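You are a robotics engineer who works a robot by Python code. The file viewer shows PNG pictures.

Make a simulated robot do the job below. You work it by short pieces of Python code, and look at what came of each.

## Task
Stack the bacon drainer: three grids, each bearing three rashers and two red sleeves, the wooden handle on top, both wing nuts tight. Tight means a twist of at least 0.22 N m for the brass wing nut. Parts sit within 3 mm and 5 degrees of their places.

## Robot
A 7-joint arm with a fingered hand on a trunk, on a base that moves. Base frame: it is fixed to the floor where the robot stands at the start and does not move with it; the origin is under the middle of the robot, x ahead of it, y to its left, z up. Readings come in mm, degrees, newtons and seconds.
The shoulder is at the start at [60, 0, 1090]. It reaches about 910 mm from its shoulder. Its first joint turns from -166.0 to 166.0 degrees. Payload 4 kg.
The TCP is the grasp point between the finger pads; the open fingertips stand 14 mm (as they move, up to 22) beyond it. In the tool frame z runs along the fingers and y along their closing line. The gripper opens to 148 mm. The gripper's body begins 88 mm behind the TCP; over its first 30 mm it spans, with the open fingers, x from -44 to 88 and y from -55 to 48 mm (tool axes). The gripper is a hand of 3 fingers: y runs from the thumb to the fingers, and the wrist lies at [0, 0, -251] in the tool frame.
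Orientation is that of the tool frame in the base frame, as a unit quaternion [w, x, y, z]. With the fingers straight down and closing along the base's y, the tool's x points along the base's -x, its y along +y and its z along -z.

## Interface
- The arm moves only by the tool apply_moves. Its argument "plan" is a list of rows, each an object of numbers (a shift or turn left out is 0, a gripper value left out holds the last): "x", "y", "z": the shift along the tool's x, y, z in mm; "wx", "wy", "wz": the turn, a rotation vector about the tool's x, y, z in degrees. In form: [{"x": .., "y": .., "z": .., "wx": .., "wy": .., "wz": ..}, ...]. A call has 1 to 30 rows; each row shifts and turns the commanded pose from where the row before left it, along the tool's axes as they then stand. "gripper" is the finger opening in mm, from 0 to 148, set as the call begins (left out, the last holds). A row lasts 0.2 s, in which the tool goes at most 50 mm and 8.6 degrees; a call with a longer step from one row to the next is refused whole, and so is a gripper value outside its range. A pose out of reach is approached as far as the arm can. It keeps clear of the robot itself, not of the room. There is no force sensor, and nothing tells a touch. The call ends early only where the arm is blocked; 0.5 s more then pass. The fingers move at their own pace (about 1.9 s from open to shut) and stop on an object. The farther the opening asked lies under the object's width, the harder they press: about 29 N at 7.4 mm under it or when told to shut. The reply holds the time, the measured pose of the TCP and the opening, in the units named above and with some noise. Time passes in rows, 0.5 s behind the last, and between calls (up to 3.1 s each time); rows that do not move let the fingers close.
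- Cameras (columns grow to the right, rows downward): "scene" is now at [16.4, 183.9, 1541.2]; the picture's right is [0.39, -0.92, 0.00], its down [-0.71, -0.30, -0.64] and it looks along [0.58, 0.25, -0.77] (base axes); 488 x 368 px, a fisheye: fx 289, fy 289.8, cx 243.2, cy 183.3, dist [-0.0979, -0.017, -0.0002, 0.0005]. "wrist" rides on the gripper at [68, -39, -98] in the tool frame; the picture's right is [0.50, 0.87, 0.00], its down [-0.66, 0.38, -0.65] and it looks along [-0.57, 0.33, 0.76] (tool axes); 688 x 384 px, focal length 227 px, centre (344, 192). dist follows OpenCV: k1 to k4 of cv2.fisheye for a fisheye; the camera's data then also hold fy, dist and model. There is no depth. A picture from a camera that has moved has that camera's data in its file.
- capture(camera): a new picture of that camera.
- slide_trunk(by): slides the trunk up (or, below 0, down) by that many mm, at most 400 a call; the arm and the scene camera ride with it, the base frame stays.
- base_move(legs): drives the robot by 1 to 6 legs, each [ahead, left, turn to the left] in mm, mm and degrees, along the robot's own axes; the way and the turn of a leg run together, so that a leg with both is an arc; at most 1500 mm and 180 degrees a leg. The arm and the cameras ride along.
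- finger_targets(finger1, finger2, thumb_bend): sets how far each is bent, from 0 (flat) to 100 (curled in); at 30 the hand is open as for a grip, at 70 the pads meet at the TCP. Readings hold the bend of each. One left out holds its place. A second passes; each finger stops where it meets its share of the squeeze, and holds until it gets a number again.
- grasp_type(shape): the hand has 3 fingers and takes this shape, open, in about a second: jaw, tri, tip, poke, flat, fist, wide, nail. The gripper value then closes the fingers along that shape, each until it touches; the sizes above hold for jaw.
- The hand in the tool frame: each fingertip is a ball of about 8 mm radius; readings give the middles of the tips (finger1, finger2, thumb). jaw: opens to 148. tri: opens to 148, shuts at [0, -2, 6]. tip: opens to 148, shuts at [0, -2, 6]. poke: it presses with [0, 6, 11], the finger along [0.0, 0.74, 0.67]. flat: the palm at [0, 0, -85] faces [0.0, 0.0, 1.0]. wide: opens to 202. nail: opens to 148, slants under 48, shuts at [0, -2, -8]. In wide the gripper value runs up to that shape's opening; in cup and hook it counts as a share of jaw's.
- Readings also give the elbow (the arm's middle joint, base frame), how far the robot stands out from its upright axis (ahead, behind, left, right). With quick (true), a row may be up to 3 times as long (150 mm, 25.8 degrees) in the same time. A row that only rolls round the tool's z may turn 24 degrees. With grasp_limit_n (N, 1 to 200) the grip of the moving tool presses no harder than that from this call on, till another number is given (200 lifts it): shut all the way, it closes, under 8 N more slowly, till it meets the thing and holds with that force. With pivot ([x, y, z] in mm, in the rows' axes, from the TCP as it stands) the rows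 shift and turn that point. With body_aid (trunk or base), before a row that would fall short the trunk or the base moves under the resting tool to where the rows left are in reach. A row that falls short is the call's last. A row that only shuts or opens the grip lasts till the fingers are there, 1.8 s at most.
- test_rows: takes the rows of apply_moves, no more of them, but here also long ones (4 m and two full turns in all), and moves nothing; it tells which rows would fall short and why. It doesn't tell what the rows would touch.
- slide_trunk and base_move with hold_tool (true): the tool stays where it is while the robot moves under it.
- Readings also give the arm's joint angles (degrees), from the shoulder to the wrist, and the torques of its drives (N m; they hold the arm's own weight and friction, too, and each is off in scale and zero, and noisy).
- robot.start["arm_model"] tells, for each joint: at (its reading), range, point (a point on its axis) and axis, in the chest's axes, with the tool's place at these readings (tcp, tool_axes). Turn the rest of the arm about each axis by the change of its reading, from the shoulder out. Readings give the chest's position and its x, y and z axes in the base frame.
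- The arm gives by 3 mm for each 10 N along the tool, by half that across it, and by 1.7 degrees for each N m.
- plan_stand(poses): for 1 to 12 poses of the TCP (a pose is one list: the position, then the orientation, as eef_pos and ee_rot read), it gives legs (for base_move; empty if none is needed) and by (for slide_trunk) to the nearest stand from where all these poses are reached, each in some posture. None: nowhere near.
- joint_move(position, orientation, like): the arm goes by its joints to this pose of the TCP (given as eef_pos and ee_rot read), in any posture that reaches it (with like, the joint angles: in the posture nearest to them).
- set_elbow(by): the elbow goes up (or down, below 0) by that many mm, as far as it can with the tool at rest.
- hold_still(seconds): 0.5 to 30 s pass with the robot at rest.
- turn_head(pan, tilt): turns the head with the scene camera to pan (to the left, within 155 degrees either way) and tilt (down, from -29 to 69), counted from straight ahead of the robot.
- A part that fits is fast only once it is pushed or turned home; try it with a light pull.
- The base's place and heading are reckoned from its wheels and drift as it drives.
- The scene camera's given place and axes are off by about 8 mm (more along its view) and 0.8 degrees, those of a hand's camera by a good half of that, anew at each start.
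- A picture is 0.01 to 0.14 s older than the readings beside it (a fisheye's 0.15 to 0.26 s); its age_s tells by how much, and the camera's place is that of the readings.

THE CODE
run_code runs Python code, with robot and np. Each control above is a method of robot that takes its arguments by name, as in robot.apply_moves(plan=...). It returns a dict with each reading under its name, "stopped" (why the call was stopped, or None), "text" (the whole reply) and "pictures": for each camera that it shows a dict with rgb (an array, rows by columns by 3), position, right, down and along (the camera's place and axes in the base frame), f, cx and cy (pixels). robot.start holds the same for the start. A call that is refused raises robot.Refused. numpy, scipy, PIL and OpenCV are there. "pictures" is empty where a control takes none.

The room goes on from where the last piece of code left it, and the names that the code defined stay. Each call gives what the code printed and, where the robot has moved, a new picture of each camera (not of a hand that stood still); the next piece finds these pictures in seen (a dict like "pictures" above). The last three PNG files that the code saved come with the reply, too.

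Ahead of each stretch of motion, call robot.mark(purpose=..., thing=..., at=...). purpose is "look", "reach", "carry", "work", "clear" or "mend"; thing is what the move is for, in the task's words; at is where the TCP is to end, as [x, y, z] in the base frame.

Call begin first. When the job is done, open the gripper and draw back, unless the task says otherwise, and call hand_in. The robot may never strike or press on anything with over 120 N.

Request:
begin()

```text
The code runs in /workdir/runs/start0.
t: 0.0
eef_pos: [319.0, 251.5, 1185.3]
ee_rot: [0.0, 0.0, 1.0, 0.0]
finger_gap: 147.8
shape: jaw
bend: [30.0, 30.0, 30.0]
fingertips: [[71.4, 41.4, 5.8], [-71.3, 40.8, 6.4], [-0.4, -81.6, 5.9]]
joint angles: [-55.0, 0.0, -10.7, 94.8, 0.0, 85.2, -45.7]
joint torques: [0.39, -7.18, 0.07, -6.6, 0.0, 0.04, 0.01]
elbow: [87.4, 25.5, 1425.1]
trunk travel left (down, up): [-525.0, 65.0]
robot x, y, heading: [-1.1, 1.3, 0.1]
stands out: [402.0, 285.0, 342.0, 261.0]
chest position: [0.6, -0.9, 1088.9]
chest axes: [[1.0, 0.0, 0.0], [0.0, 1.0, -0.0001], [0.0, 0.0001, 1.0]]
head pan, tilt: [23.2, 50.6]
at 0 s; pictures: scene, wrist
```

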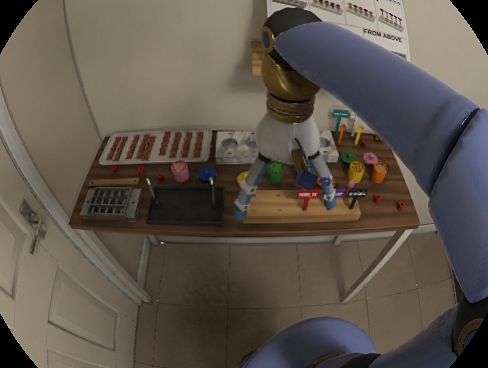

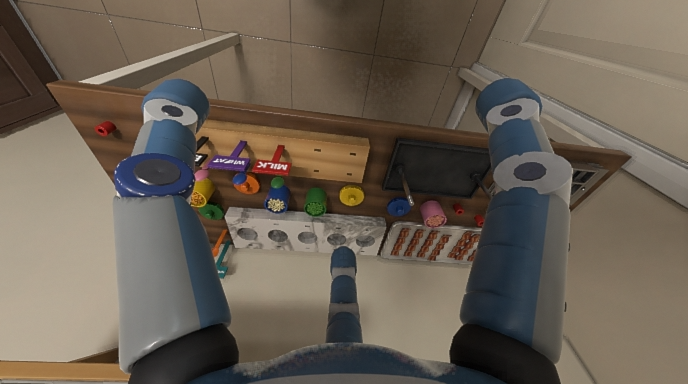

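```python
import numpy as np, cv2, json
from PIL import Image
print({k:(v if k not in ('pictures','text') else '...') for k,v in robot.start.items()})
for n,p in robot.start['pictures'].items():
    print(n,{k:v for k,v in p.items() if k!='rgb'})
def up(img,box=None,s=3,name='a.png'):
    im=Image.fromarray(img)
    if box: im=im.crop(box)
    im=im.resize((im.width*s,im.height*s),Image.BICUBIC); im.save(name)
up(robot.start['pictures']['scene']['rgb'],(60,110,260,250),7,'a.png')
up(robot.start['pictures']['scene']['rgb'],(230,0,430,250),5,'b.png')
up(robot.start['pictures']['wrist']['rgb'],None,2,'c.png')
```

```text
{'stopped': None, 'text': '...', 't': 0.0, 'eef_pos': [319.0, 251.5, 1185.3], 'ee_rot': [0.0, 0.0, 1.0, 0.0], 'finger_gap': 147.8, 'shape': 'jaw', 'bend': [30.0, 30.0, 30.0], 'fingertips': [[71.4, 41.4, 5.8], [-71.3, 40.8, 6.4], [-0.4, -81.6, 5.9]], 'joint angles': [-55.0, 0.0, -10.7, 94.8, 0.0, 85.2, -45.7], 'joint torques': [0.39, -7.18, 0.07, -6.6, 0.0, 0.04, 0.01], 'elbow': [87.4, 25.5, 1425.1], 'trunk travel left (down, up)': [-525.0, 65.0], 'robot x, y, heading': [-1.1, 1.3, 0.1], 'stands out': [402.0, 285.0, 342.0, 261.0], 'chest position': [0.6, -0.9, 1088.9], 'chest axes': [[1.0, 0.0, 0.0], [0.0, 1.0, -0.0001], [0.0, 0.0001, 1.0]], 'head pan, tilt': [23.2, 50.6], 'pictures': '...', 'arm_model': {'at': [-55.03, -0.03, -10.71, 94.83, -0.03, 85.2, -45.7], 'range': [[-164.0, 164.0], [-84.0, 118.0], [-147.0, 147.0], [2.0, 147.0], [-164.0, 164.0], [-115.0, 115.0], [-172.0, 172.0]], 'point': [[60.0, -0.1, -161.7], [60.0, -0.1, 0.2], [60.0, -0.2, 101.2], [86.0, 25.2, 336.8], [162.0, 99.4, 364.5], [318.8, 252.5, 346.1], [318.8, 252.5, 276.1]], 'axis': [[0.0, 0.0001, -1.0], [-0.8194, 0.5732, 0.0001], [-0.0003, -0.0005, 1.0], [-0.6986, 0.7155, 0.0002], [0.713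, 0.6962, -0.0837], [-0.6986, 0.7155, -0.0003], [0.0002, -0.0002, -1.0]], 'slides': [False, False, False, False, False, False, False], 'tcp': [318.9, 252.4, 95.4], 'tool_axes': [[-1.0, -0.0002, -0.0002], [-0.0002, 1.0, -0.0002], [0.0002, -0.0002, -1.0]]}}
scene {'position': array([  16.4,  183.9, 1541.2]), 'right': array([ 3.938e-01, -9.192e-01,  1.000e-04]), 'down': array([-0.7098, -0.3042, -0.6353]), 'along': array([ 0.584 ,  0.2501, -0.7723]), 'f': 289.0, 'cx': 243.2, 'cy': 183.3, 'fy': 289.8, 'dist': array([-0.0979, -0.017 , -0.0002,  0.0005]), 'model': 'fisheye', 'age_s': 0.213}
wrist {'position': array([ 251.7,  212.7, 1282.2]), 'right': array([-4.994e-01,  8.664e-01, -1.000e-04]), 'down': array([0.6554, 0.3779, 0.6539]), 'along': array([ 0.5666,  0.3265, -0.7566]), 'f': 226.6, 'cx': 344.0, 'cy': 192.0, 'age_s': 0.029}
at 0 s; pictures: a.png, b.png, c.png
```

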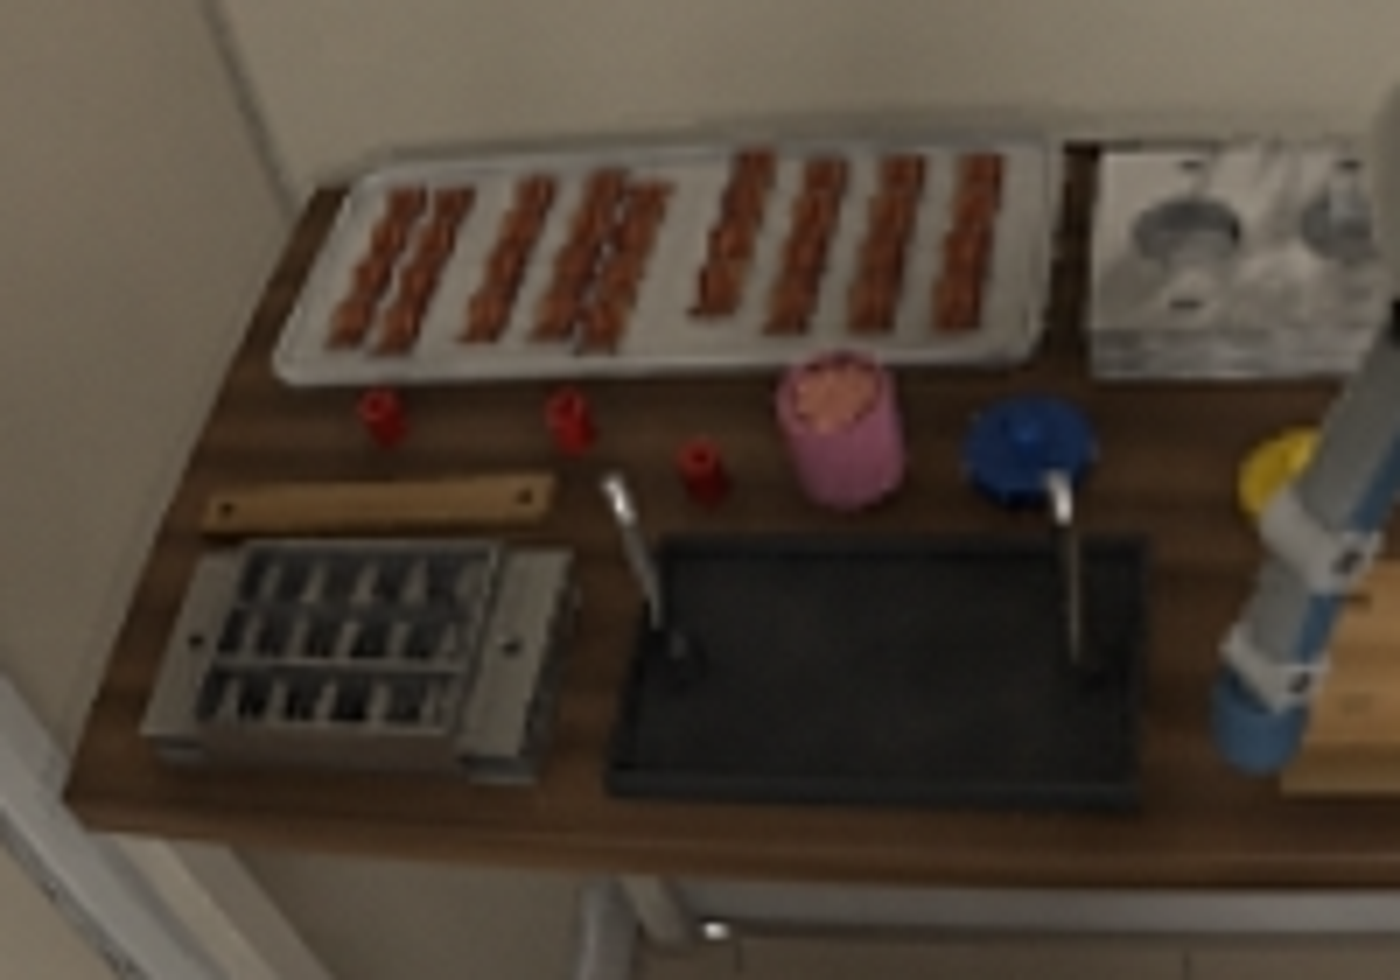

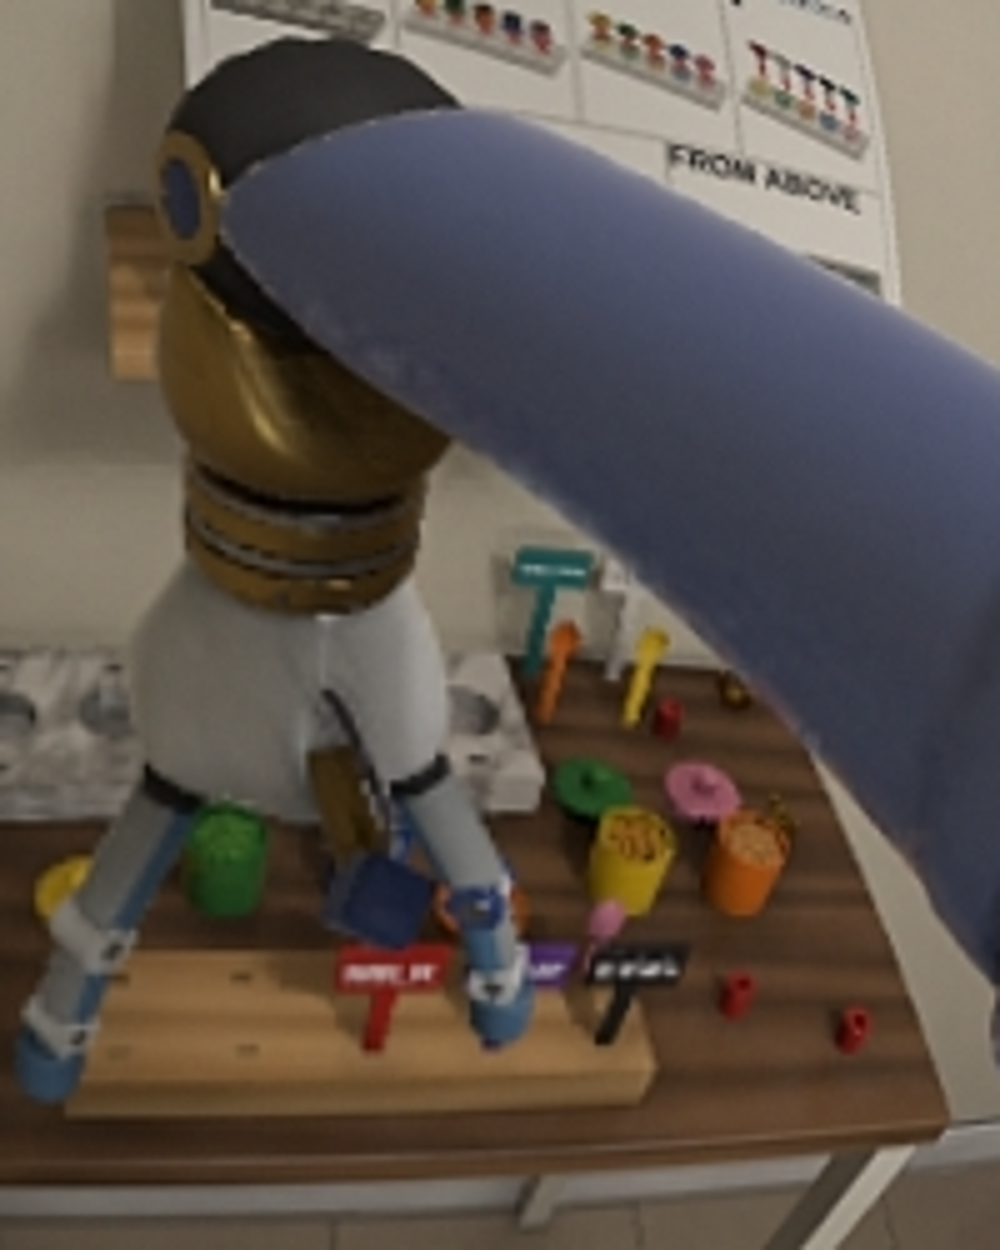

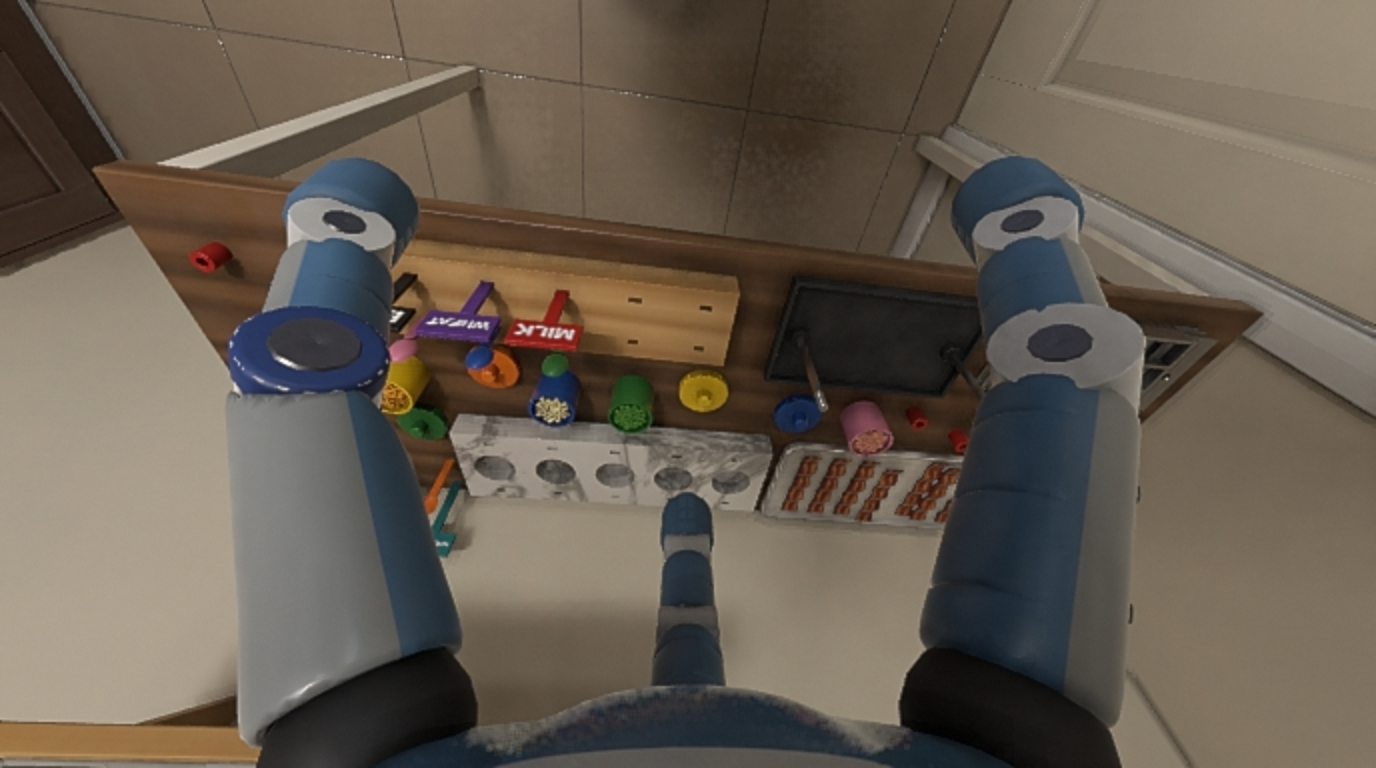

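```python
from scipy.spatial.transform import Rotation as Rot
from scipy.optimize import least_squares
def camR(p): 
    M=np.array([p['right'],p['down'],p['along']],float).T
    U,S,Vt=np.linalg.svd(M); return U@Vt
def ray(p,u,v):
    if p.get('model')=='fisheye':
        K=np.array([[p['f'],0,p['cx']],[0,p['fy'],p['cy']],[0,0,1.]])
        xy=cv2.fisheye.undistortPoints(np.array([[[u,v]]],float),K,np.array(p['dist'],float))[0,0]
    else: xy=[(u-p['cx'])/p['f'],(v-p['cy'])/p['f']]
    d=camR(p)@np.array([xy[0],xy[1],1.]); return np.array(p['position'],float),d/np.linalg.norm(d)
def proj(p,X):
    X=np.atleast_2d(np.array(X,float)); Y=(X-p['position'])@camR(p)
    if p.get('model')=='fisheye':
        r=np.hypot(Y[:,0],Y[:,1]); th=np.arctan2(r,Y[:,2]); k=p['dist']
        td=th*(1+k[0]*th**2+k[1]*th**4+k[2]*th**6+k[3]*th**8)
        return np.c_[p['cx']+p['f']*td*Y[:,0]/r,p['cy']+p['fy']*td*Y[:,1]/r]
    return np.c_[p['cx']+p['f']*Y[:,0]/Y[:,2],p['cy']+p['f']*Y[:,1]/Y[:,2]]
def onz(p,u,v,z):
    o,d=ray(p,u,v); return o+d*(z-o[2])/d[2]
def tri(obs):
    A=np.zeros((3,3));b=np.zeros(3)
    rs=[ray(*o) for o in obs]
    for o,d in rs:
        M=np.eye(3)-np.outer(d,d);A+=M;b+=M@o
    X=np.linalg.solve(A,b)
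    return X,[round(float(np.linalg.norm(np.cross(X-o,d))),1) for o,d in rs]
np.set_printoptions(precision=1,suppress=True)
S0=robot.start['pictures']['scene'];W0=robot.start['pictures']['wrist']
def A(x,y): return (60+x/7-.5,110+y/7-.5)
def B(x,y): return (230+x/5-.5,y/5-.5)
def C(x,y): return (x/2-.5,y/2-.5)
for n,s,w in [('tableFL',A(65,797),C(1262,312)),('tableFR',B(948,1120),C(94,168)),('rodR top',A(1056,478),C(824,408)),('rodR base',A(1080,672),C(800,338)),('rodL base',A(685,660),C(953,355)),('sleeve R',B(853,1017),C(203,261)),('sleeve3',A(700,457),C(920,424)),('bluelid',A(1025,425),C(798,420)),('baseFR',A(1140,790),C(795,280))]:
    print(n,tri([(S0,*s),(W0,*w)]))
```

```text
tableFL (array([160.7, 884. , 848.7]), [9.6, 9.6])
tableFR (array([ 647.2, -221.4,  812.2]), [2.8, 2.8])
rodR top (array([422.7, 447.4, 994.4]), [7.4, 7.4])
rodR base (array([430.6, 455.6, 865.8]), [11.8, 11.8])
rodL base (array([358. , 605.5, 881.2]), [11.5, 11.5])
sleeve R (array([ 677.7, -115.4,  845.7]), [3.3, 3.3])
sleeve3 (array([449.1, 654.4, 888.5]), [9.0, 9.0])
bluelid (array([523.3, 525.5, 885.2]), [6.6, 6.6])
baseFR (array([381.5, 406.1, 869.6]), [7.9, 7.9])
at 0 s; pictures: none, as the robot has not moved
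```

```python
for zt in (830,850):
    FL=onz(S0,*A(65,797),zt);FR=onz(S0,*B(948,1120),zt)
    d=FL-FR; th=np.degrees(np.arctan2(d[1],d[0]))-90; print(zt,FL,FR,np.linalg.norm(d),th)
    FL=onz(W0,*C(1262,312),zt);FR=onz(W0,*C(94,168),zt)
    d=FL-FR; th=np.degrees(np.arctan2(d[1],d[0]))-90; print(zt,FL,FR,np.linalg.norm(d),th)
th=np.radians(23.2);Ut=np.array([np.cos(th),np.sin(th),0]);Vt=np.array([-np.sin(th),np.cos(th),0])
def uv(X): return np.array([X@Ut,X@Vt,X[2]])
zt=840
for n,s,z in [('FL',A(65,797),0),('BL',A(320,190),0),('FR',B(948,1120),0),('rodL',A(685,665),15),('rodR',A(1080,675),15),('gridholeL',A(196,640),35),('gridholeR',A(512,647),35),('handleL',A(226,510),10),('handleR',A(525,497),10),
  ('s1',A(385,430),0),('s2',A(573,437),0),('s3',A(706,487),0),('r1',A(375,270),5),('r9',A(970,240),5),('r9a',A(955,328),5),('r9b',A(985,155),5),('s4',B(735,1005),0),('s5',B(850,1040),0),('s6',B(665,728),0),('n1',B(735,695),0),('n2',B(778,825),0)]:
    print(n,uv(onz(S0,*s,zt+z)))
for s in [(138,305),(118,340),(100,367),(146,297),(346,299),(153,243),(420,232)]:
    print(s,uv(onz(S0,*s,0)))
up(S0['rgb'],None,3,'a.png')
```

```text
830 [156.8 892.6 830. ] [ 628.2 -210.4  830. ] 1199.5514223352336 23.138466961675675
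830 [162.3 926.6 830. ] [ 635.8 -206.7  830. ] 1228.2479258183027 22.67369387904857
850 [152.9 872.7 850. ] [ 611.  -199.4  850. ] 1165.8182552279436 23.138466961675675
850 [166.3 895.1 850. ] [ 618.8 -188.1  850. ] 1173.9247092849855 22.673693879048557
FL [490.  750.3 840. ]
BL [916.3 739.2 840. ]
FR [ 488.8 -432.4  840. ]
rodL [569.4 421.4 855. ]
rodR [567. 248. 855.]
gridholeL [561.3 670.8 875. ]
gridholeR [562.7 497.2 875. ]
handleL [660.5 700.7 850. ]
handleR [668.2 524.7 850. ]
s1 [721.8 624.7 840. ]
s2 [715.  513.2 840. ]
s3 [682.4 435.8 840. ]
r1 [837.3 668.8 845. ]
r9 [843.4 324.3 845. ]
r9a [779.8 324.8 845. ]
r9b [911.  323.9 845. ]
s4 [ 590.9 -278.1  840. ]
s5 [ 558.8 -365.6  840. ]
s6 [ 856.4 -302.1  840. ]
n1 [ 901.9 -385.1  840. ]
n2 [ 755.7 -371.8  840. ]
(138, 305) [452.7 766.6   0. ]
(118, 340) [201.2 876.5  -0. ]
(100, 367) [-25.4 996.    0. ]
(146, 297) [510.7 721.6   0. ]
(346, 299) [ 493.1 -431.     0. ]
(153, 243) [874.6 724.8   0. ]
(420, 232) [  896.4 -1127.8     0. ]
at 0 s; pictures: a.png
```

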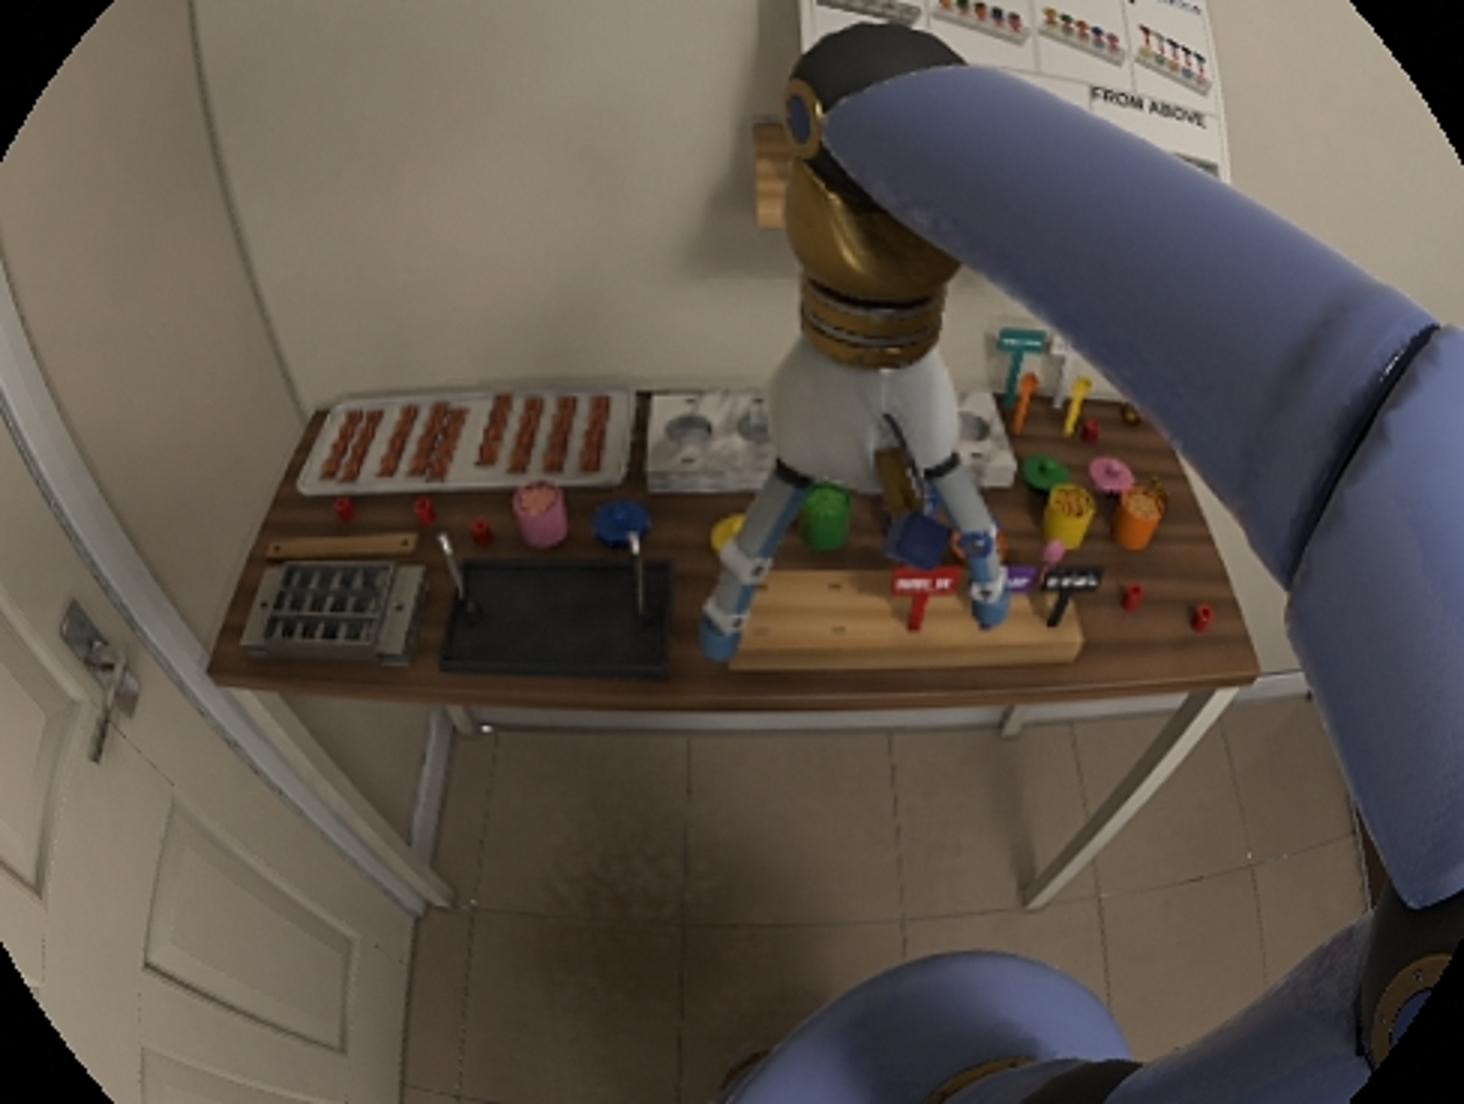

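```python
LOG=[]   # all pictures with readings
def keep(r,tag=''):
    global last
    last=r
    return r
def show(r,keys=('stopped','t','eef_pos','ee_rot','finger_gap','joint angles','robot x, y, heading')):
    print({k:r.get(k) for k in keys})
def arc(x0,y0,h0,x1,y1,h1):
    t=np.radians(h1-h0);c,s=np.cos(np.radians(h0)),np.sin(np.radians(h0))
    d=np.array([c*(x1-x0)+s*(y1-y0),-s*(x1-x0)+c*(y1-y0)])
    if abs(t)>1e-4:
        M=np.array([[np.sin(t),-(1-np.cos(t))],[1-np.cos(t),np.sin(t)]])/t; d=np.linalg.solve(M,d)
    return [float(d[0]),float(d[1]),float(h1-h0)]
P=205*Ut+425*Vt
leg=arc(0,0,0,P[0],P[1],23.1);print(leg)
robot.mark(purpose='reach',thing='grids',at=[319,251.5,1185])
r=robot.base_move(legs=[leg],hold_tool=True);print(r['text'])
r=robot.turn_head(pan=-12,tilt=55);print(r['text']);last=r
```

```text
[115.73776256605171, 460.755209483743, 23.1]
t: 10.3
eef_pos: [312.0, 253.6, 1184.6]
ee_rot: [-0.003, 0.0, 1.0, 0.0]
finger_gap: 147.8
shape: jaw
bend: [30.0, 30.0, 30.0]
fingertips: [[71.4, 41.4, 5.8], [-71.3, 40.8, 6.4], [-0.4, -81.6, 5.9]]
joint angles: [-38.4, -40.3, -65.5, 98.1, -36.6, 99.2, -94.4]
joint torques: [0.18, 8.08, 5.0, -5.2, -0.01, 0.04, -0.01]
elbow: [2.5, 298.9, 1356.4]
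trunk travel left (down, up): [-525.0, 65.0]
robot x, y, heading: [14.3, 473.4, 22.7]
stands out: [279.0, 329.0, 341.0, 405.0]
chest position: [15.4, 473.6, 1089.4]
chest axes: [[0.9211, 0.3893, 0.0001], [-0.3893, 0.9211, 0.0001], [0.0, -0.0002, 1.0]]
head pan, tilt: [23.2, 50.6]
t: 11.7
eef_pos: [312.0, 253.7, 1184.6]
ee_rot: [-0.003, 0.0, 1.0, 0.0]
finger_gap: 147.8
shape: jaw
bend: [30.0, 30.0, 30.0]
fingertips: [[71.4, 41.4, 5.8], [-71.3, 40.8, 6.4], [-0.4, -81.6, 5.9]]
joint angles: [-38.4, -40.3, -65.5, 98.1, -36.6, 99.2, -94.4]
joint torques: [0.34, 7.72, 5.14, -5.08, 0.02, 0.02, 0.03]
elbow: [2.5, 298.9, 1356.4]
trunk travel left (down, up): [-525.0, 65.0]
robot x, y, heading: [14.3, 473.3, 22.7]
stands out: [279.0, 329.0, 324.0, 405.0]
chest position: [15.4, 473.7, 1089.4]
chest axes: [[0.9211, 0.3893, 0.0001], [-0.3893, 0.9211, 0.0], [0.0, -0.0001, 1.0]]
head pan, tilt: [-12.0, 55.0]
at 12 s; pictures: scene, wrist
```

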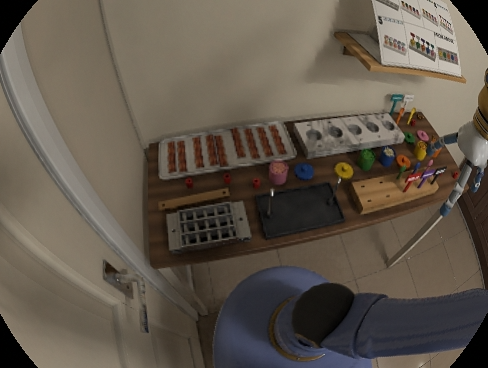

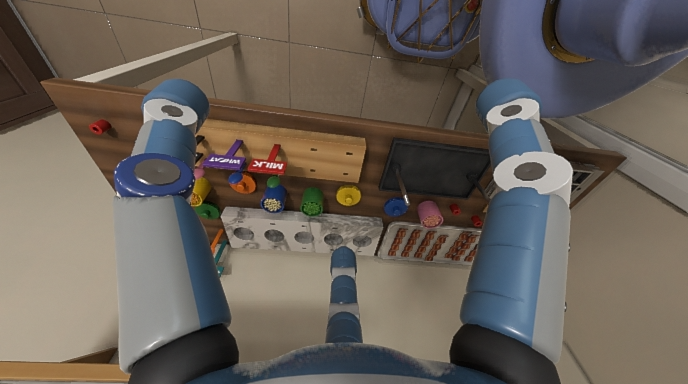

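```python
def cap(cam,n=4):
    ps=[robot.capture(camera=cam) for i in range(n)]
    pp=[q['pictures'][cam] for q in ps]
    p=dict(pp[-1]); p['rgb']=np.clip(np.mean([q['rgb'].astype(float) for q in pp],0)+.5,0,255).astype(np.uint8)
    for k in ('position','right','down','along'): p[k]=np.mean([q[k] for q in pp],0)
    return p,ps
S1,ps=cap('scene',6); print(ps[-1]['text']); print(ps[-1].keys())
W1,ps=cap('wrist',4)
def gam(img,g=0.7): return (255*(img/255.)**g).astype(np.uint8)
up(gam(S1['rgb']),(140,110,360,270),7,'a.png')
up(gam(S1['rgb']),(340,80,488,230),8,'b.png')
print({k:v for k,v in S1.items() if k!='rgb'})
```

```text
taken
dict_keys(['stopped', 'text', 'taken', 'pictures'])
{'position': array([ -22.3,  603.7, 1534.5]), 'right': array([ 0.2, -1. ,  0. ]), 'down': array([-0.8, -0.2, -0.6]), 'along': array([ 0.6,  0.1, -0.8]), 'f': 289.0, 'cx': 243.2, 'cy': 183.3, 'fy': 289.8, 'dist': array([-0.1, -0. , -0. ,  0. ]), 'model': 'fisheye', 'age_s': 0.232}
at 12 s; pictures: a.png, b.png
```

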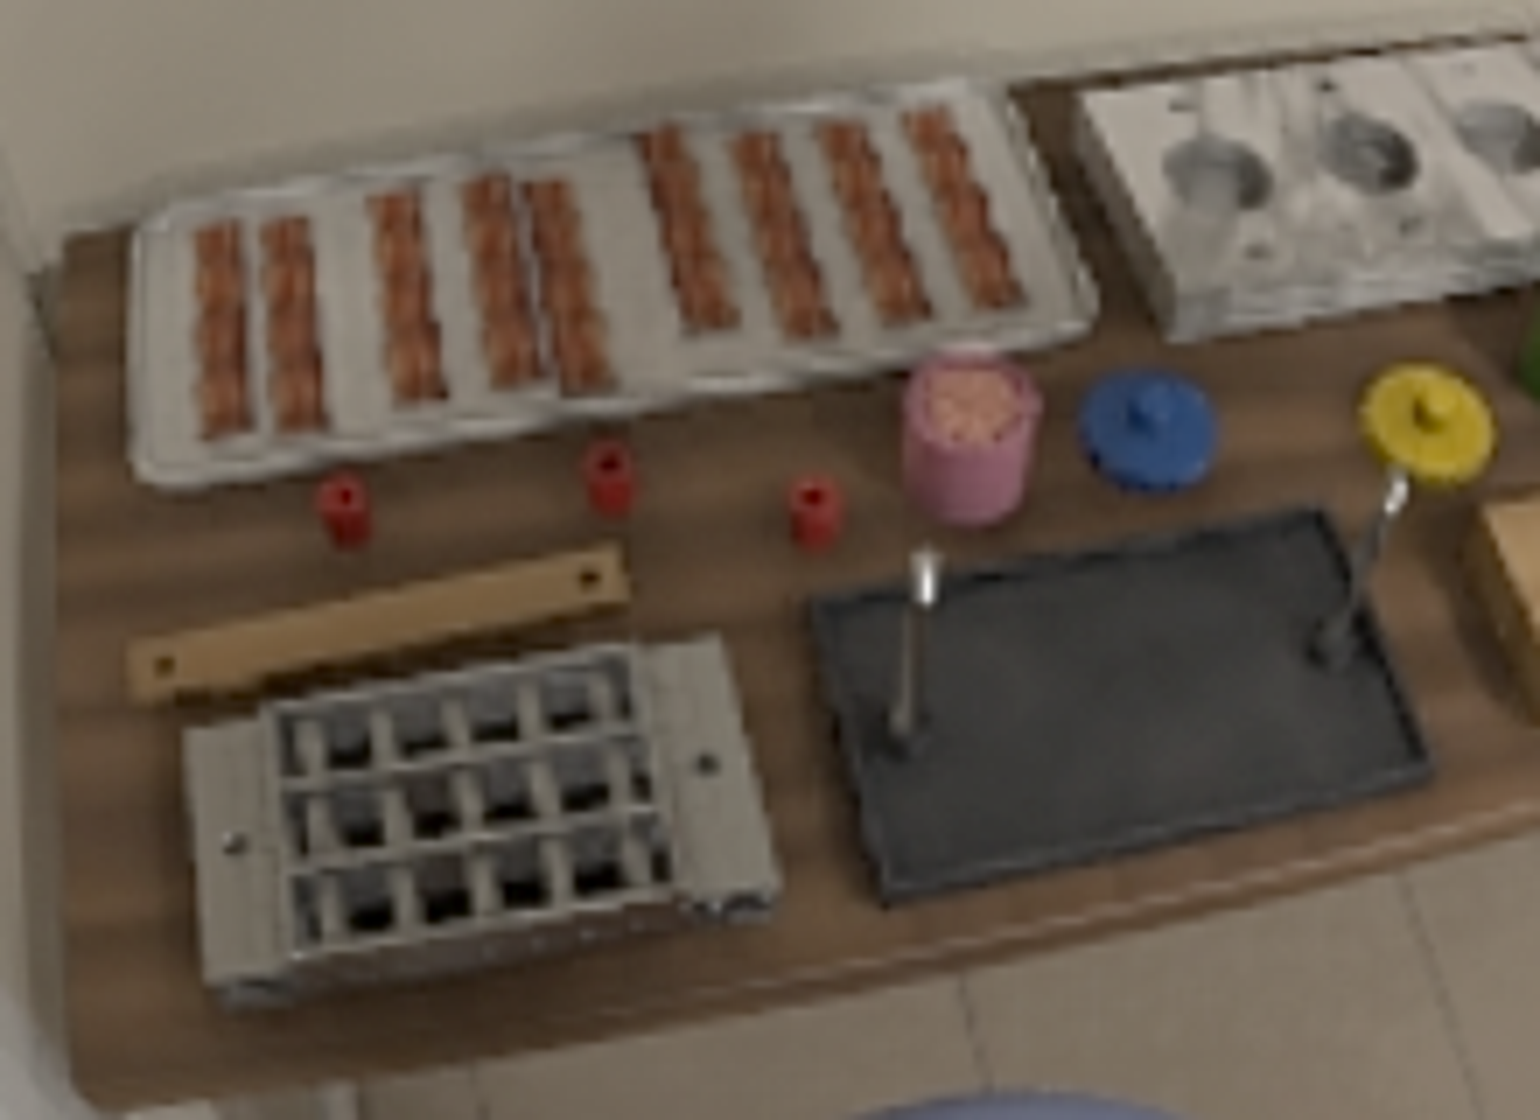

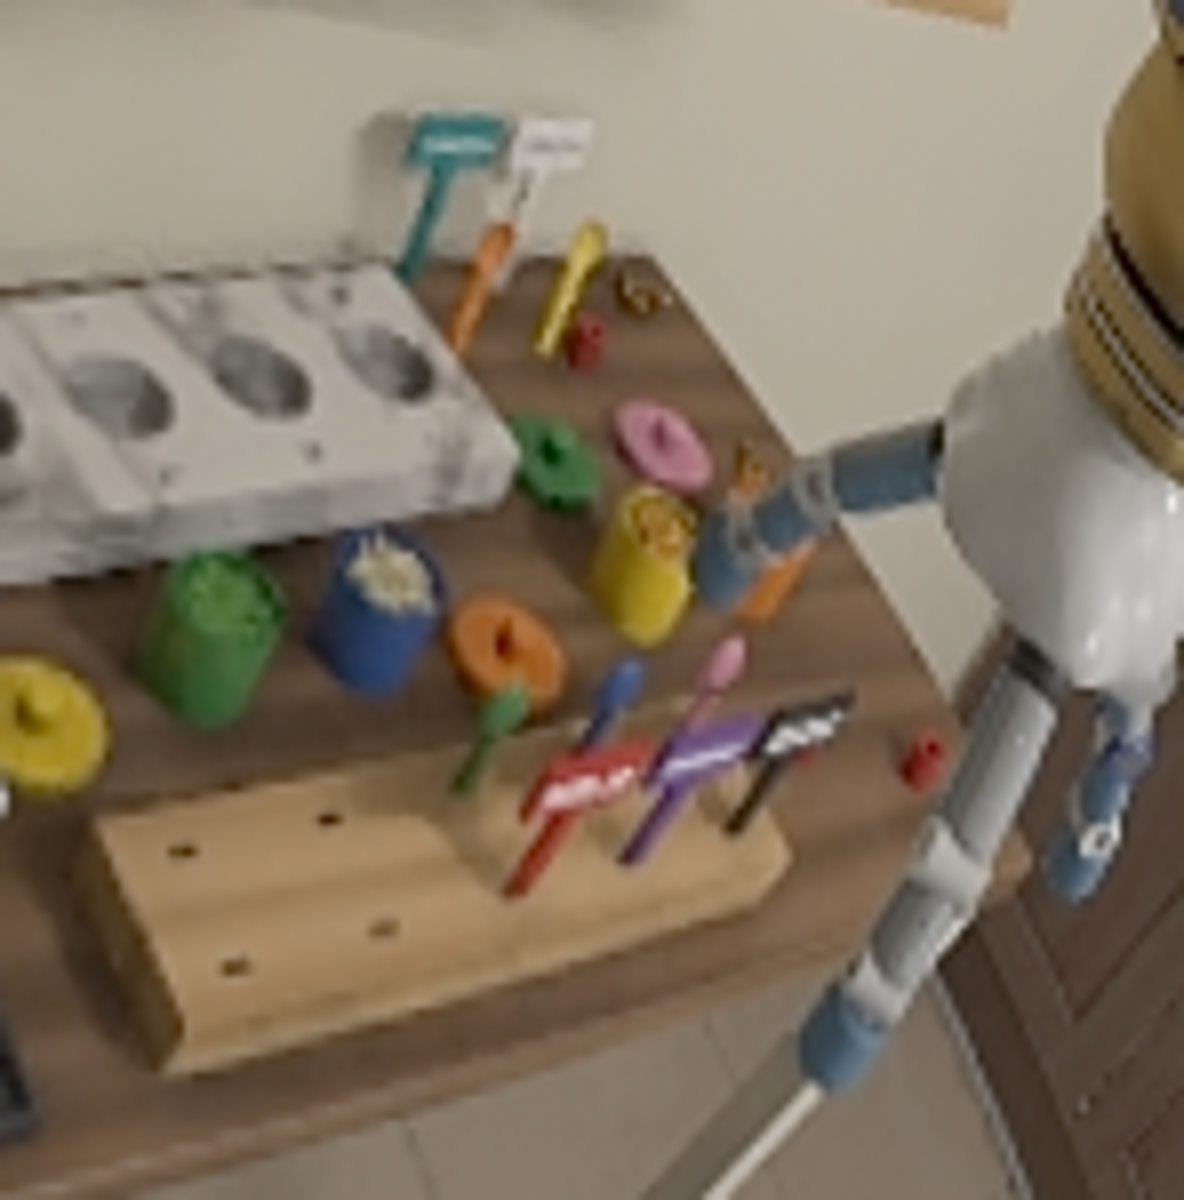

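```python
def A1(x,y): return (140+x/7-.5,110+y/7-.5)
def B1(x,y): return (340+x/8-.5,80+y/8-.5)
for n,s,w in [('tableFL',A(65,797),A1(72,1080)),('tableFR',B(948,1120),B1(1030,855)),('rodR top',A(1056,478),A1(1400,478)),('rodL top',A(612,482),A1(926,555)),('rodR base',A(1080,672),A1(1330,645)),('rodL base',A(685,660),A1(900,735)),
  ('gL',A(196,640),A1(236,843)),('gR',A(512,647),A1(707,764)),('hL',A(226,510),A1(165,665)),('hR',A(525,497),A1(589,578)),('s1',A(380,405),A1(344,495)),('s2',A(567,405),A1(609,462)),('s3',A(700,457),A1(815,495)),
  ('s5',B(853,1017),B1(930,748)),('s6',B(668,708),B1(590,330)),('n1',B(735,690),B1(640,292)),('n2',B(778,815),B1(750,465)),('r9a',A(955,328),A1(1000,306)),('r1a',A(345,347),A1(225,435))]:
    X,e=tri([(S0,*s),(S1,*w)]);print(n,uv(X),e)
for n,w in [('g',(183,730)),('g',(720,638)),('g',(778,885)),('g',(208,985))]:
    print(n,uv(onz(S1,*A1(*w),880)))
```

```text
tableFL [495.8 758.5 830.2] [0.1, 0.1]
tableFR [ 458.3 -388.9  889.6] [1.9, 1.9]
rodR top [558.4 245.9 987.8] [1.8, 1.8]
rodL top [565.4 420.1 981.6] [0.4, 0.4]
rodR base [555.  245.3 875.7] [0.8, 0.8]
rodL base [565.9 419.6 861.3] [1.5, 1.5]
gL [565.3 674.7 869.9] [0.3, 0.3]
gR [560.2 495.9 877.5] [0.6, 0.6]
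hL [660.6 700.1 850.8] [0.6, 0.6]
hR [664.5 522.5 854.2] [0.1, 0.1]
s1 [716.2 615.9 866.6] [1.2, 1.2]
s2 [706.9 505.7 871.7] [0.1, 0.1]
s3 [670.1 428.3 875.6] [0.0, 0.0]
s5 [ 522.9 -317.   912.3] [3.6, 3.6]
s6 [ 806.2 -268.7  902.1] [2.5, 2.5]
n1 [ 835.4 -339.2  898.6] [2.8, 2.8]
n2 [ 712.8 -333.8  893.3] [1.3, 1.3]
r9a [761.5 320.6 862.9] [0.3, 0.3]
r1a [777.2 667.  845.9] [0.2, 0.2]
g [611.9 689.1 880. ]
g [610.1 480.3 880. ]
g [505.1 482.  880. ]
g [505.5 689.5 880. ]
at 12 s; pictures: none, as the robot has not moved
```

```python
TB=np.array([Ut,Vt,[0,0,1.]]).T    # table axes -> base
def b(p): return TB@np.array(p,float)
def q2R(q): return Rot.from_quat([q[1],q[2],q[3],q[0]]).as_matrix()
def R2q(R):
    q=Rot.from_matrix(R).as_quat(); return [float(q[3]),float(q[0]),float(q[1]),float(q[2])]
def Rpsi(psi,lean=None):
    a=np.radians(psi); y=np.array([np.cos(a),np.sin(a),0]); z=np.array([0,0,-1.]); R=np.array([np.cross(y,z),y,z]).T
    if lean is not None: R=Rot.from_rotvec(np.radians(lean)).as_matrix()@R
    return R     # in table axes
def meas(r): return TB.T@np.array(r['eef_pos'],float),TB.T@q2R(r['ee_rot'])
def psi_of(R): return np.degrees(np.arctan2(R[1,1],R[0,1]))
CMD=list(meas(last))
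def path(wps,step=35,rot=7,blend=25,ease=True,start=None):
    p0,R0=start if start else CMD
    Ps=[np.array(p0,float)];Rs=[R0]
    for p,R in wps:
        Ps.append(np.array(p,float));Rs.append(Rs[-1] if R is None else (Rpsi(R) if np.isscalar(R) else R))
    # dense polyline, cost = rows needed
    dp=[Ps[0]];dr=[Rs[0]];s=[0.]
    for i in range(len(Ps)-1):
        rv=Rot.from_matrix(Rs[i].T@Rs[i+1]).as_rotvec()
        c=max(np.linalg.norm(Ps[i+1]-Ps[i])/step,np.degrees(np.linalg.norm(rv))/rot,1e-3)
        n=max(2,int(c*40))
        for k in range(1,n+1):
            dp.append(Ps[i]+(Ps[i+1]-Ps[i])*k/n);dr.append(Rs[i]@Rot.from_rotvec(rv*k/n).as_matrix());s.append(s[-1]+c/n)
    dp=np.array(dp);s=np.array(s);L=s[-1]
    if ease and L>1.5:
        n=int(np.ceil(L+1.0)); w=np.ones(n); w[0]=.55; w[-1]=.45
    else:
        n=max(1,int(np.ceil(L-1e-6))); w=np.ones(n)
    ss=np.cumsum(w)/w.sum()*L
    out=[]
    for t in ss:
        j=int(np.argmin(abs(s-t))); p=dp[j]
        if blend and len(Ps)>2:
            h=min(blend/step,t,L-t)
            if h>0.05: p=dp[abs(s-t)<=h].mean(0)
        out.append((p,dr[j]))
    out[-1]=(Ps[-1],Rs[-1])
    return out
def rows_of(poses,start=None):
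    p,R=start if start else CMD; rows=[]
    for q,Q in poses:
        d=R.T@(q-p); w=np.degrees(Rot.from_matrix(R.T@Q).as_rotvec())
        rows.append({k:round(float(x),4) for k,x in zip(('x','y','z','wx','wy','wz'),[*d,*w])}); p,R=q,Q
    return rows
def rep(r):
    p,R=meas(r); e=np.degrees(Rot.from_matrix(R@CMD[1].T).as_rotvec())
    print('t',r['t'],'stop',r['stopped'],'pos',p,'err',p-CMD[0],'psi %.1f'%psi_of(R),'rerr',np.round(e,2).tolist(),'gap',r['finger_gap'],'q',r['joint angles'])
def run(poses,gripper=None,quiet=False,**kw):
    global last
    for i in range(0,len(poses),30):
        ch=poses[i:i+30]; a=dict(plan=rows_of(ch),**kw)
        if gripper is not None and i==0: a['gripper']=float(gripper)
        r=robot.apply_moves(**a); last=r; CMD[0],CMD[1]=np.array(ch[-1][0]),ch[-1][1]
        if r['stopped'] or 'short' in r['text']:
            print(r['text']); rep(r); raise RuntimeError('stopped')
    if not quiet: rep(r)
    return r
def go(wps,gripper=None,step=35,rot=7,blend=25,ease=True,**kw):
    return run(path(wps,step,rot,blend,ease),gripper,**kw)
def mark(purpose,thing,p): robot.mark(purpose=purpose,thing=thing,at=[round(float(x),1) for x in b(p)])
def toT(p):
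    q=dict(p)
    for k in ('position','right','down','along'): q[k]=TB.T@np.array(p[k],float)
    return q
PIC={}
def snap(name,n=3,scene=False):
    p,_=cap('wrist',n); p=toT(p); p['tcp'],p['R']=meas(last); p['tips']=np.array(last['fingertips']); p['cmd']=(CMD[0].copy(),CMD[1].copy()); PIC[name]=p
    if scene:
        s,_=cap('scene',n); PIC[name+'s']=toT(s)
    return p
def view(name,fn='a.png',s=2,box=None,g=0.75):
    im=gam(PIC[name]['rgb'],g); up(im,box,s,fn)
print(CMD[0],psi_of(CMD[1]))
w=[((470,270,1085),45),((520,440,1050),22),((575,584,1000),0)]
print(robot.test_rows(plan=rows_of(path(w)))['text'])
mark('reach','grid',(575,584,1000))
r=go(w[:1]); snap('a1'); print(r['text'])
r=go(w[1:2]); snap('a2')
view('a1','a.png');view('a2','b.png')
```

```text
[ 386.7  110.3 1184.6] 66.80000000000001
every row is in reach
fingertips at the last pose, as now bent (base frame): [[310.0, 845.0, 995.0], [366.0, 714.0, 995.0], [225.0, 731.0, 995.0]]
t 13.6 stop None pos [ 471.1  269.5 1085.6] err [ 1.1 -0.5  0.6] psi 44.8 rerr [-0.03, -0.25, -0.21] gap 147.8 q [-32.3, -28.8, -50.8, 126.8, -22.9, 73.3, -53.0]
t: 13.6
eef_pos: [326.8, 433.3, 1085.6]
ee_rot: [0.002, 0.191, 0.982, 0.001]
finger_gap: 147.8
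shape: jaw
bend: [30.0, 30.0, 30.0]
fingertips: [[71.4, 41.4, 5.8], [-71.3, 40.8, 6.4], [-0.4, -81.6, 5.9]]
joint angles: [-32.3, -28.8, -50.8, 126.8, -22.9, 73.3, -53.0]
joint torques: [0.72, 2.73, 3.25, -6.05, -0.05, 0.1, 0.04]
elbow: [10.3, 367.7, 1394.5]
joints allow a turn about the tool's z of: [250.0, -160.0]
trunk travel left (down, up): [-525.0, 65.0]
robot x, y, heading: [14.3, 473.3, 22.7]
stands out: [361.0, 329.0, 324.0, 297.0]
chest position: [15.5, 473.7, 1089.2]
chest axes: [[0.9211, 0.3892, 0.0], [-0.3892, 0.9211, 0.0001], [0.0001, -0.0001, 1.0]]
head pan, tilt: [-12.0, 55.0]
t 15.5 stop None pos [ 520.4  440.5 1051.1] err [0.4 0.5 1.1] psi 21.9 rerr [-0.16, 0.0, -0.12] gap 147.8 q [-33.8, -14.9, -26.2, 131.9, -7.6, 61.7, -10.2]
at 15 s; pictures: scene, wrist, a.png, b.png
```

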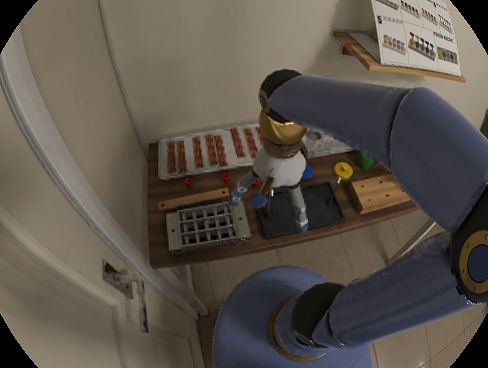

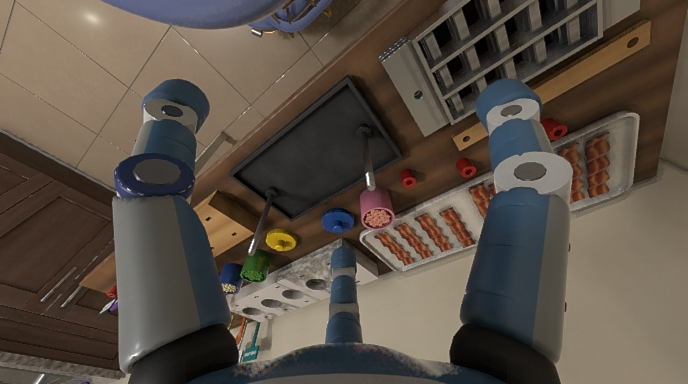

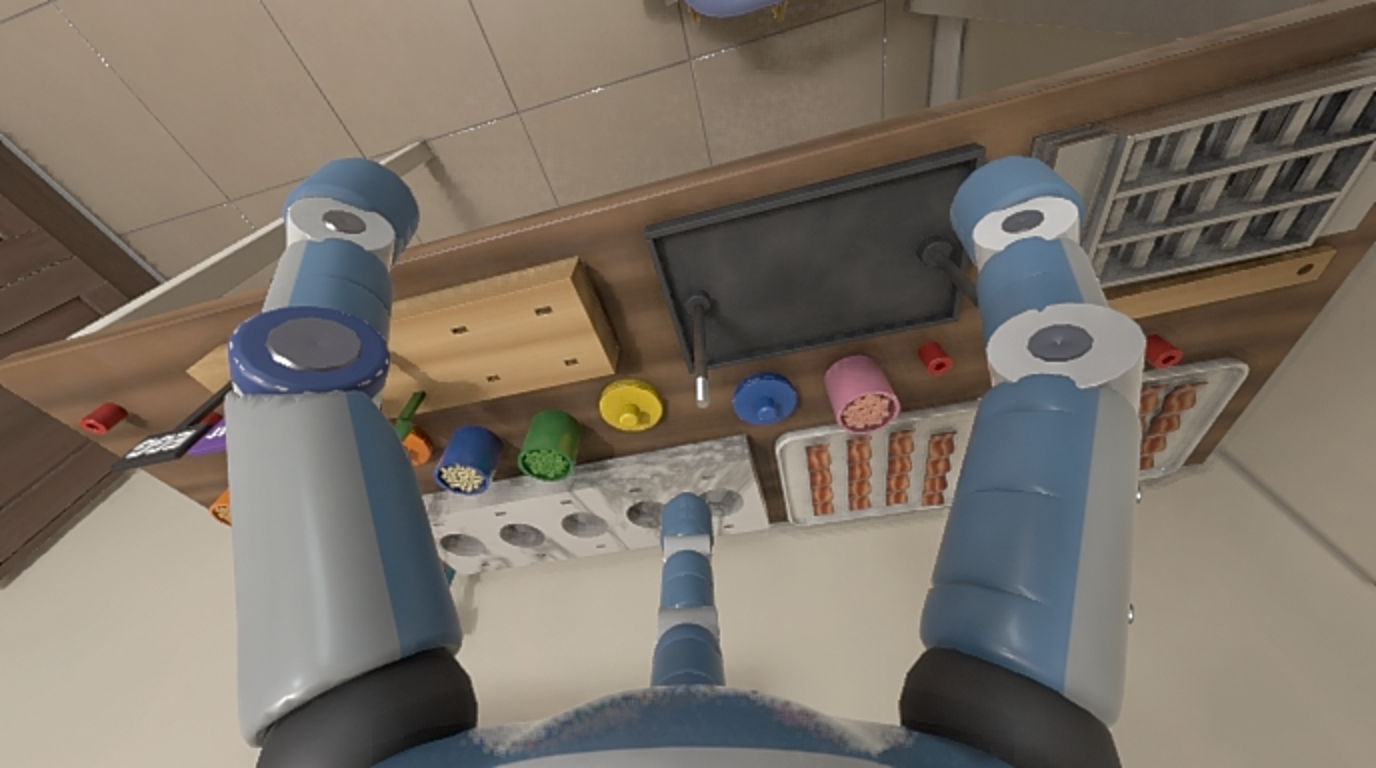

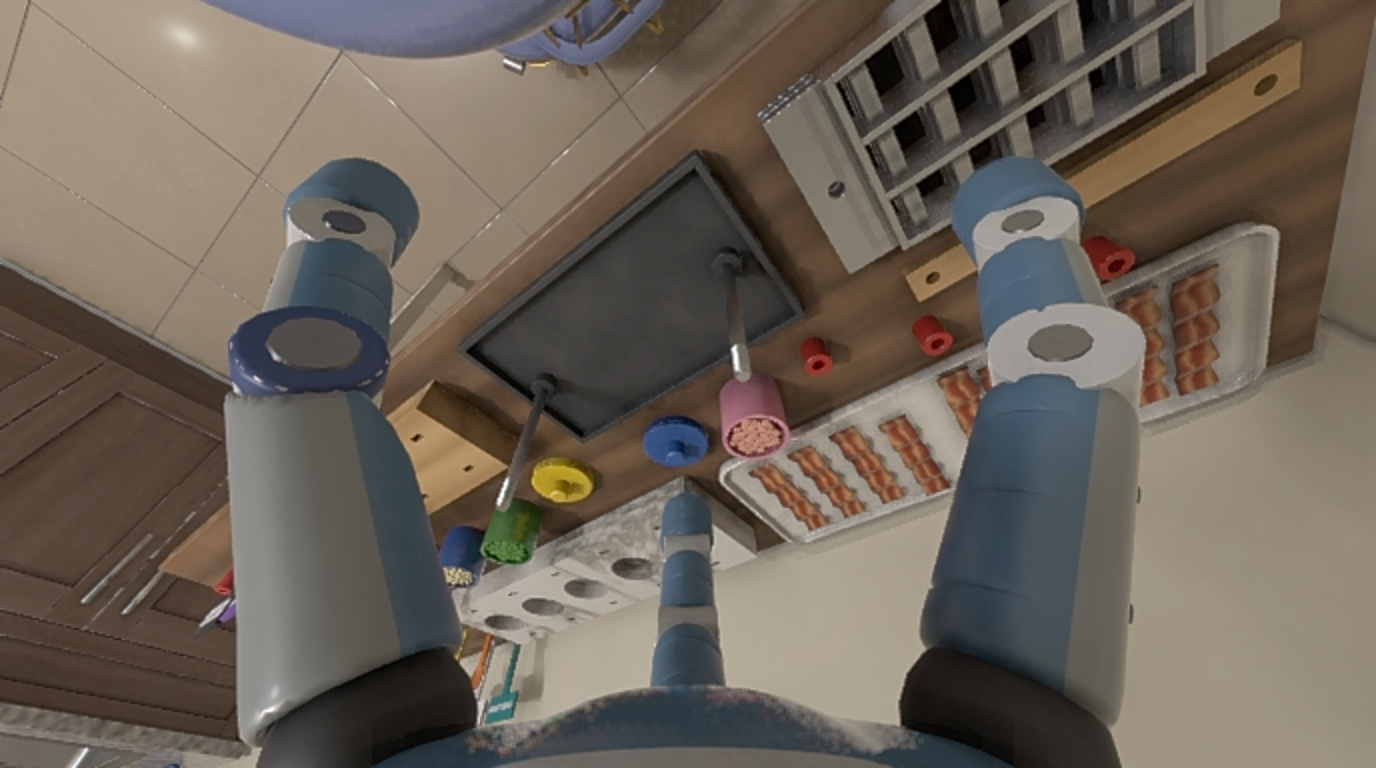

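```python
r=go([((575,584,1000),0)]); snap('a3',4,scene=True)
view('a3','a.png')
```

```text
t 17.3 stop None pos [ 576.4  583.2 1000. ] err [ 1.4 -0.8  0. ] psi -0.4 rerr [0.0, 0.0, -0.36] gap 147.8 q [-40.0, 6.6, -14.6, 121.3, 2.1, 52.3, 24.3]
at 17 s; pictures: scene, wrist, a.png
```

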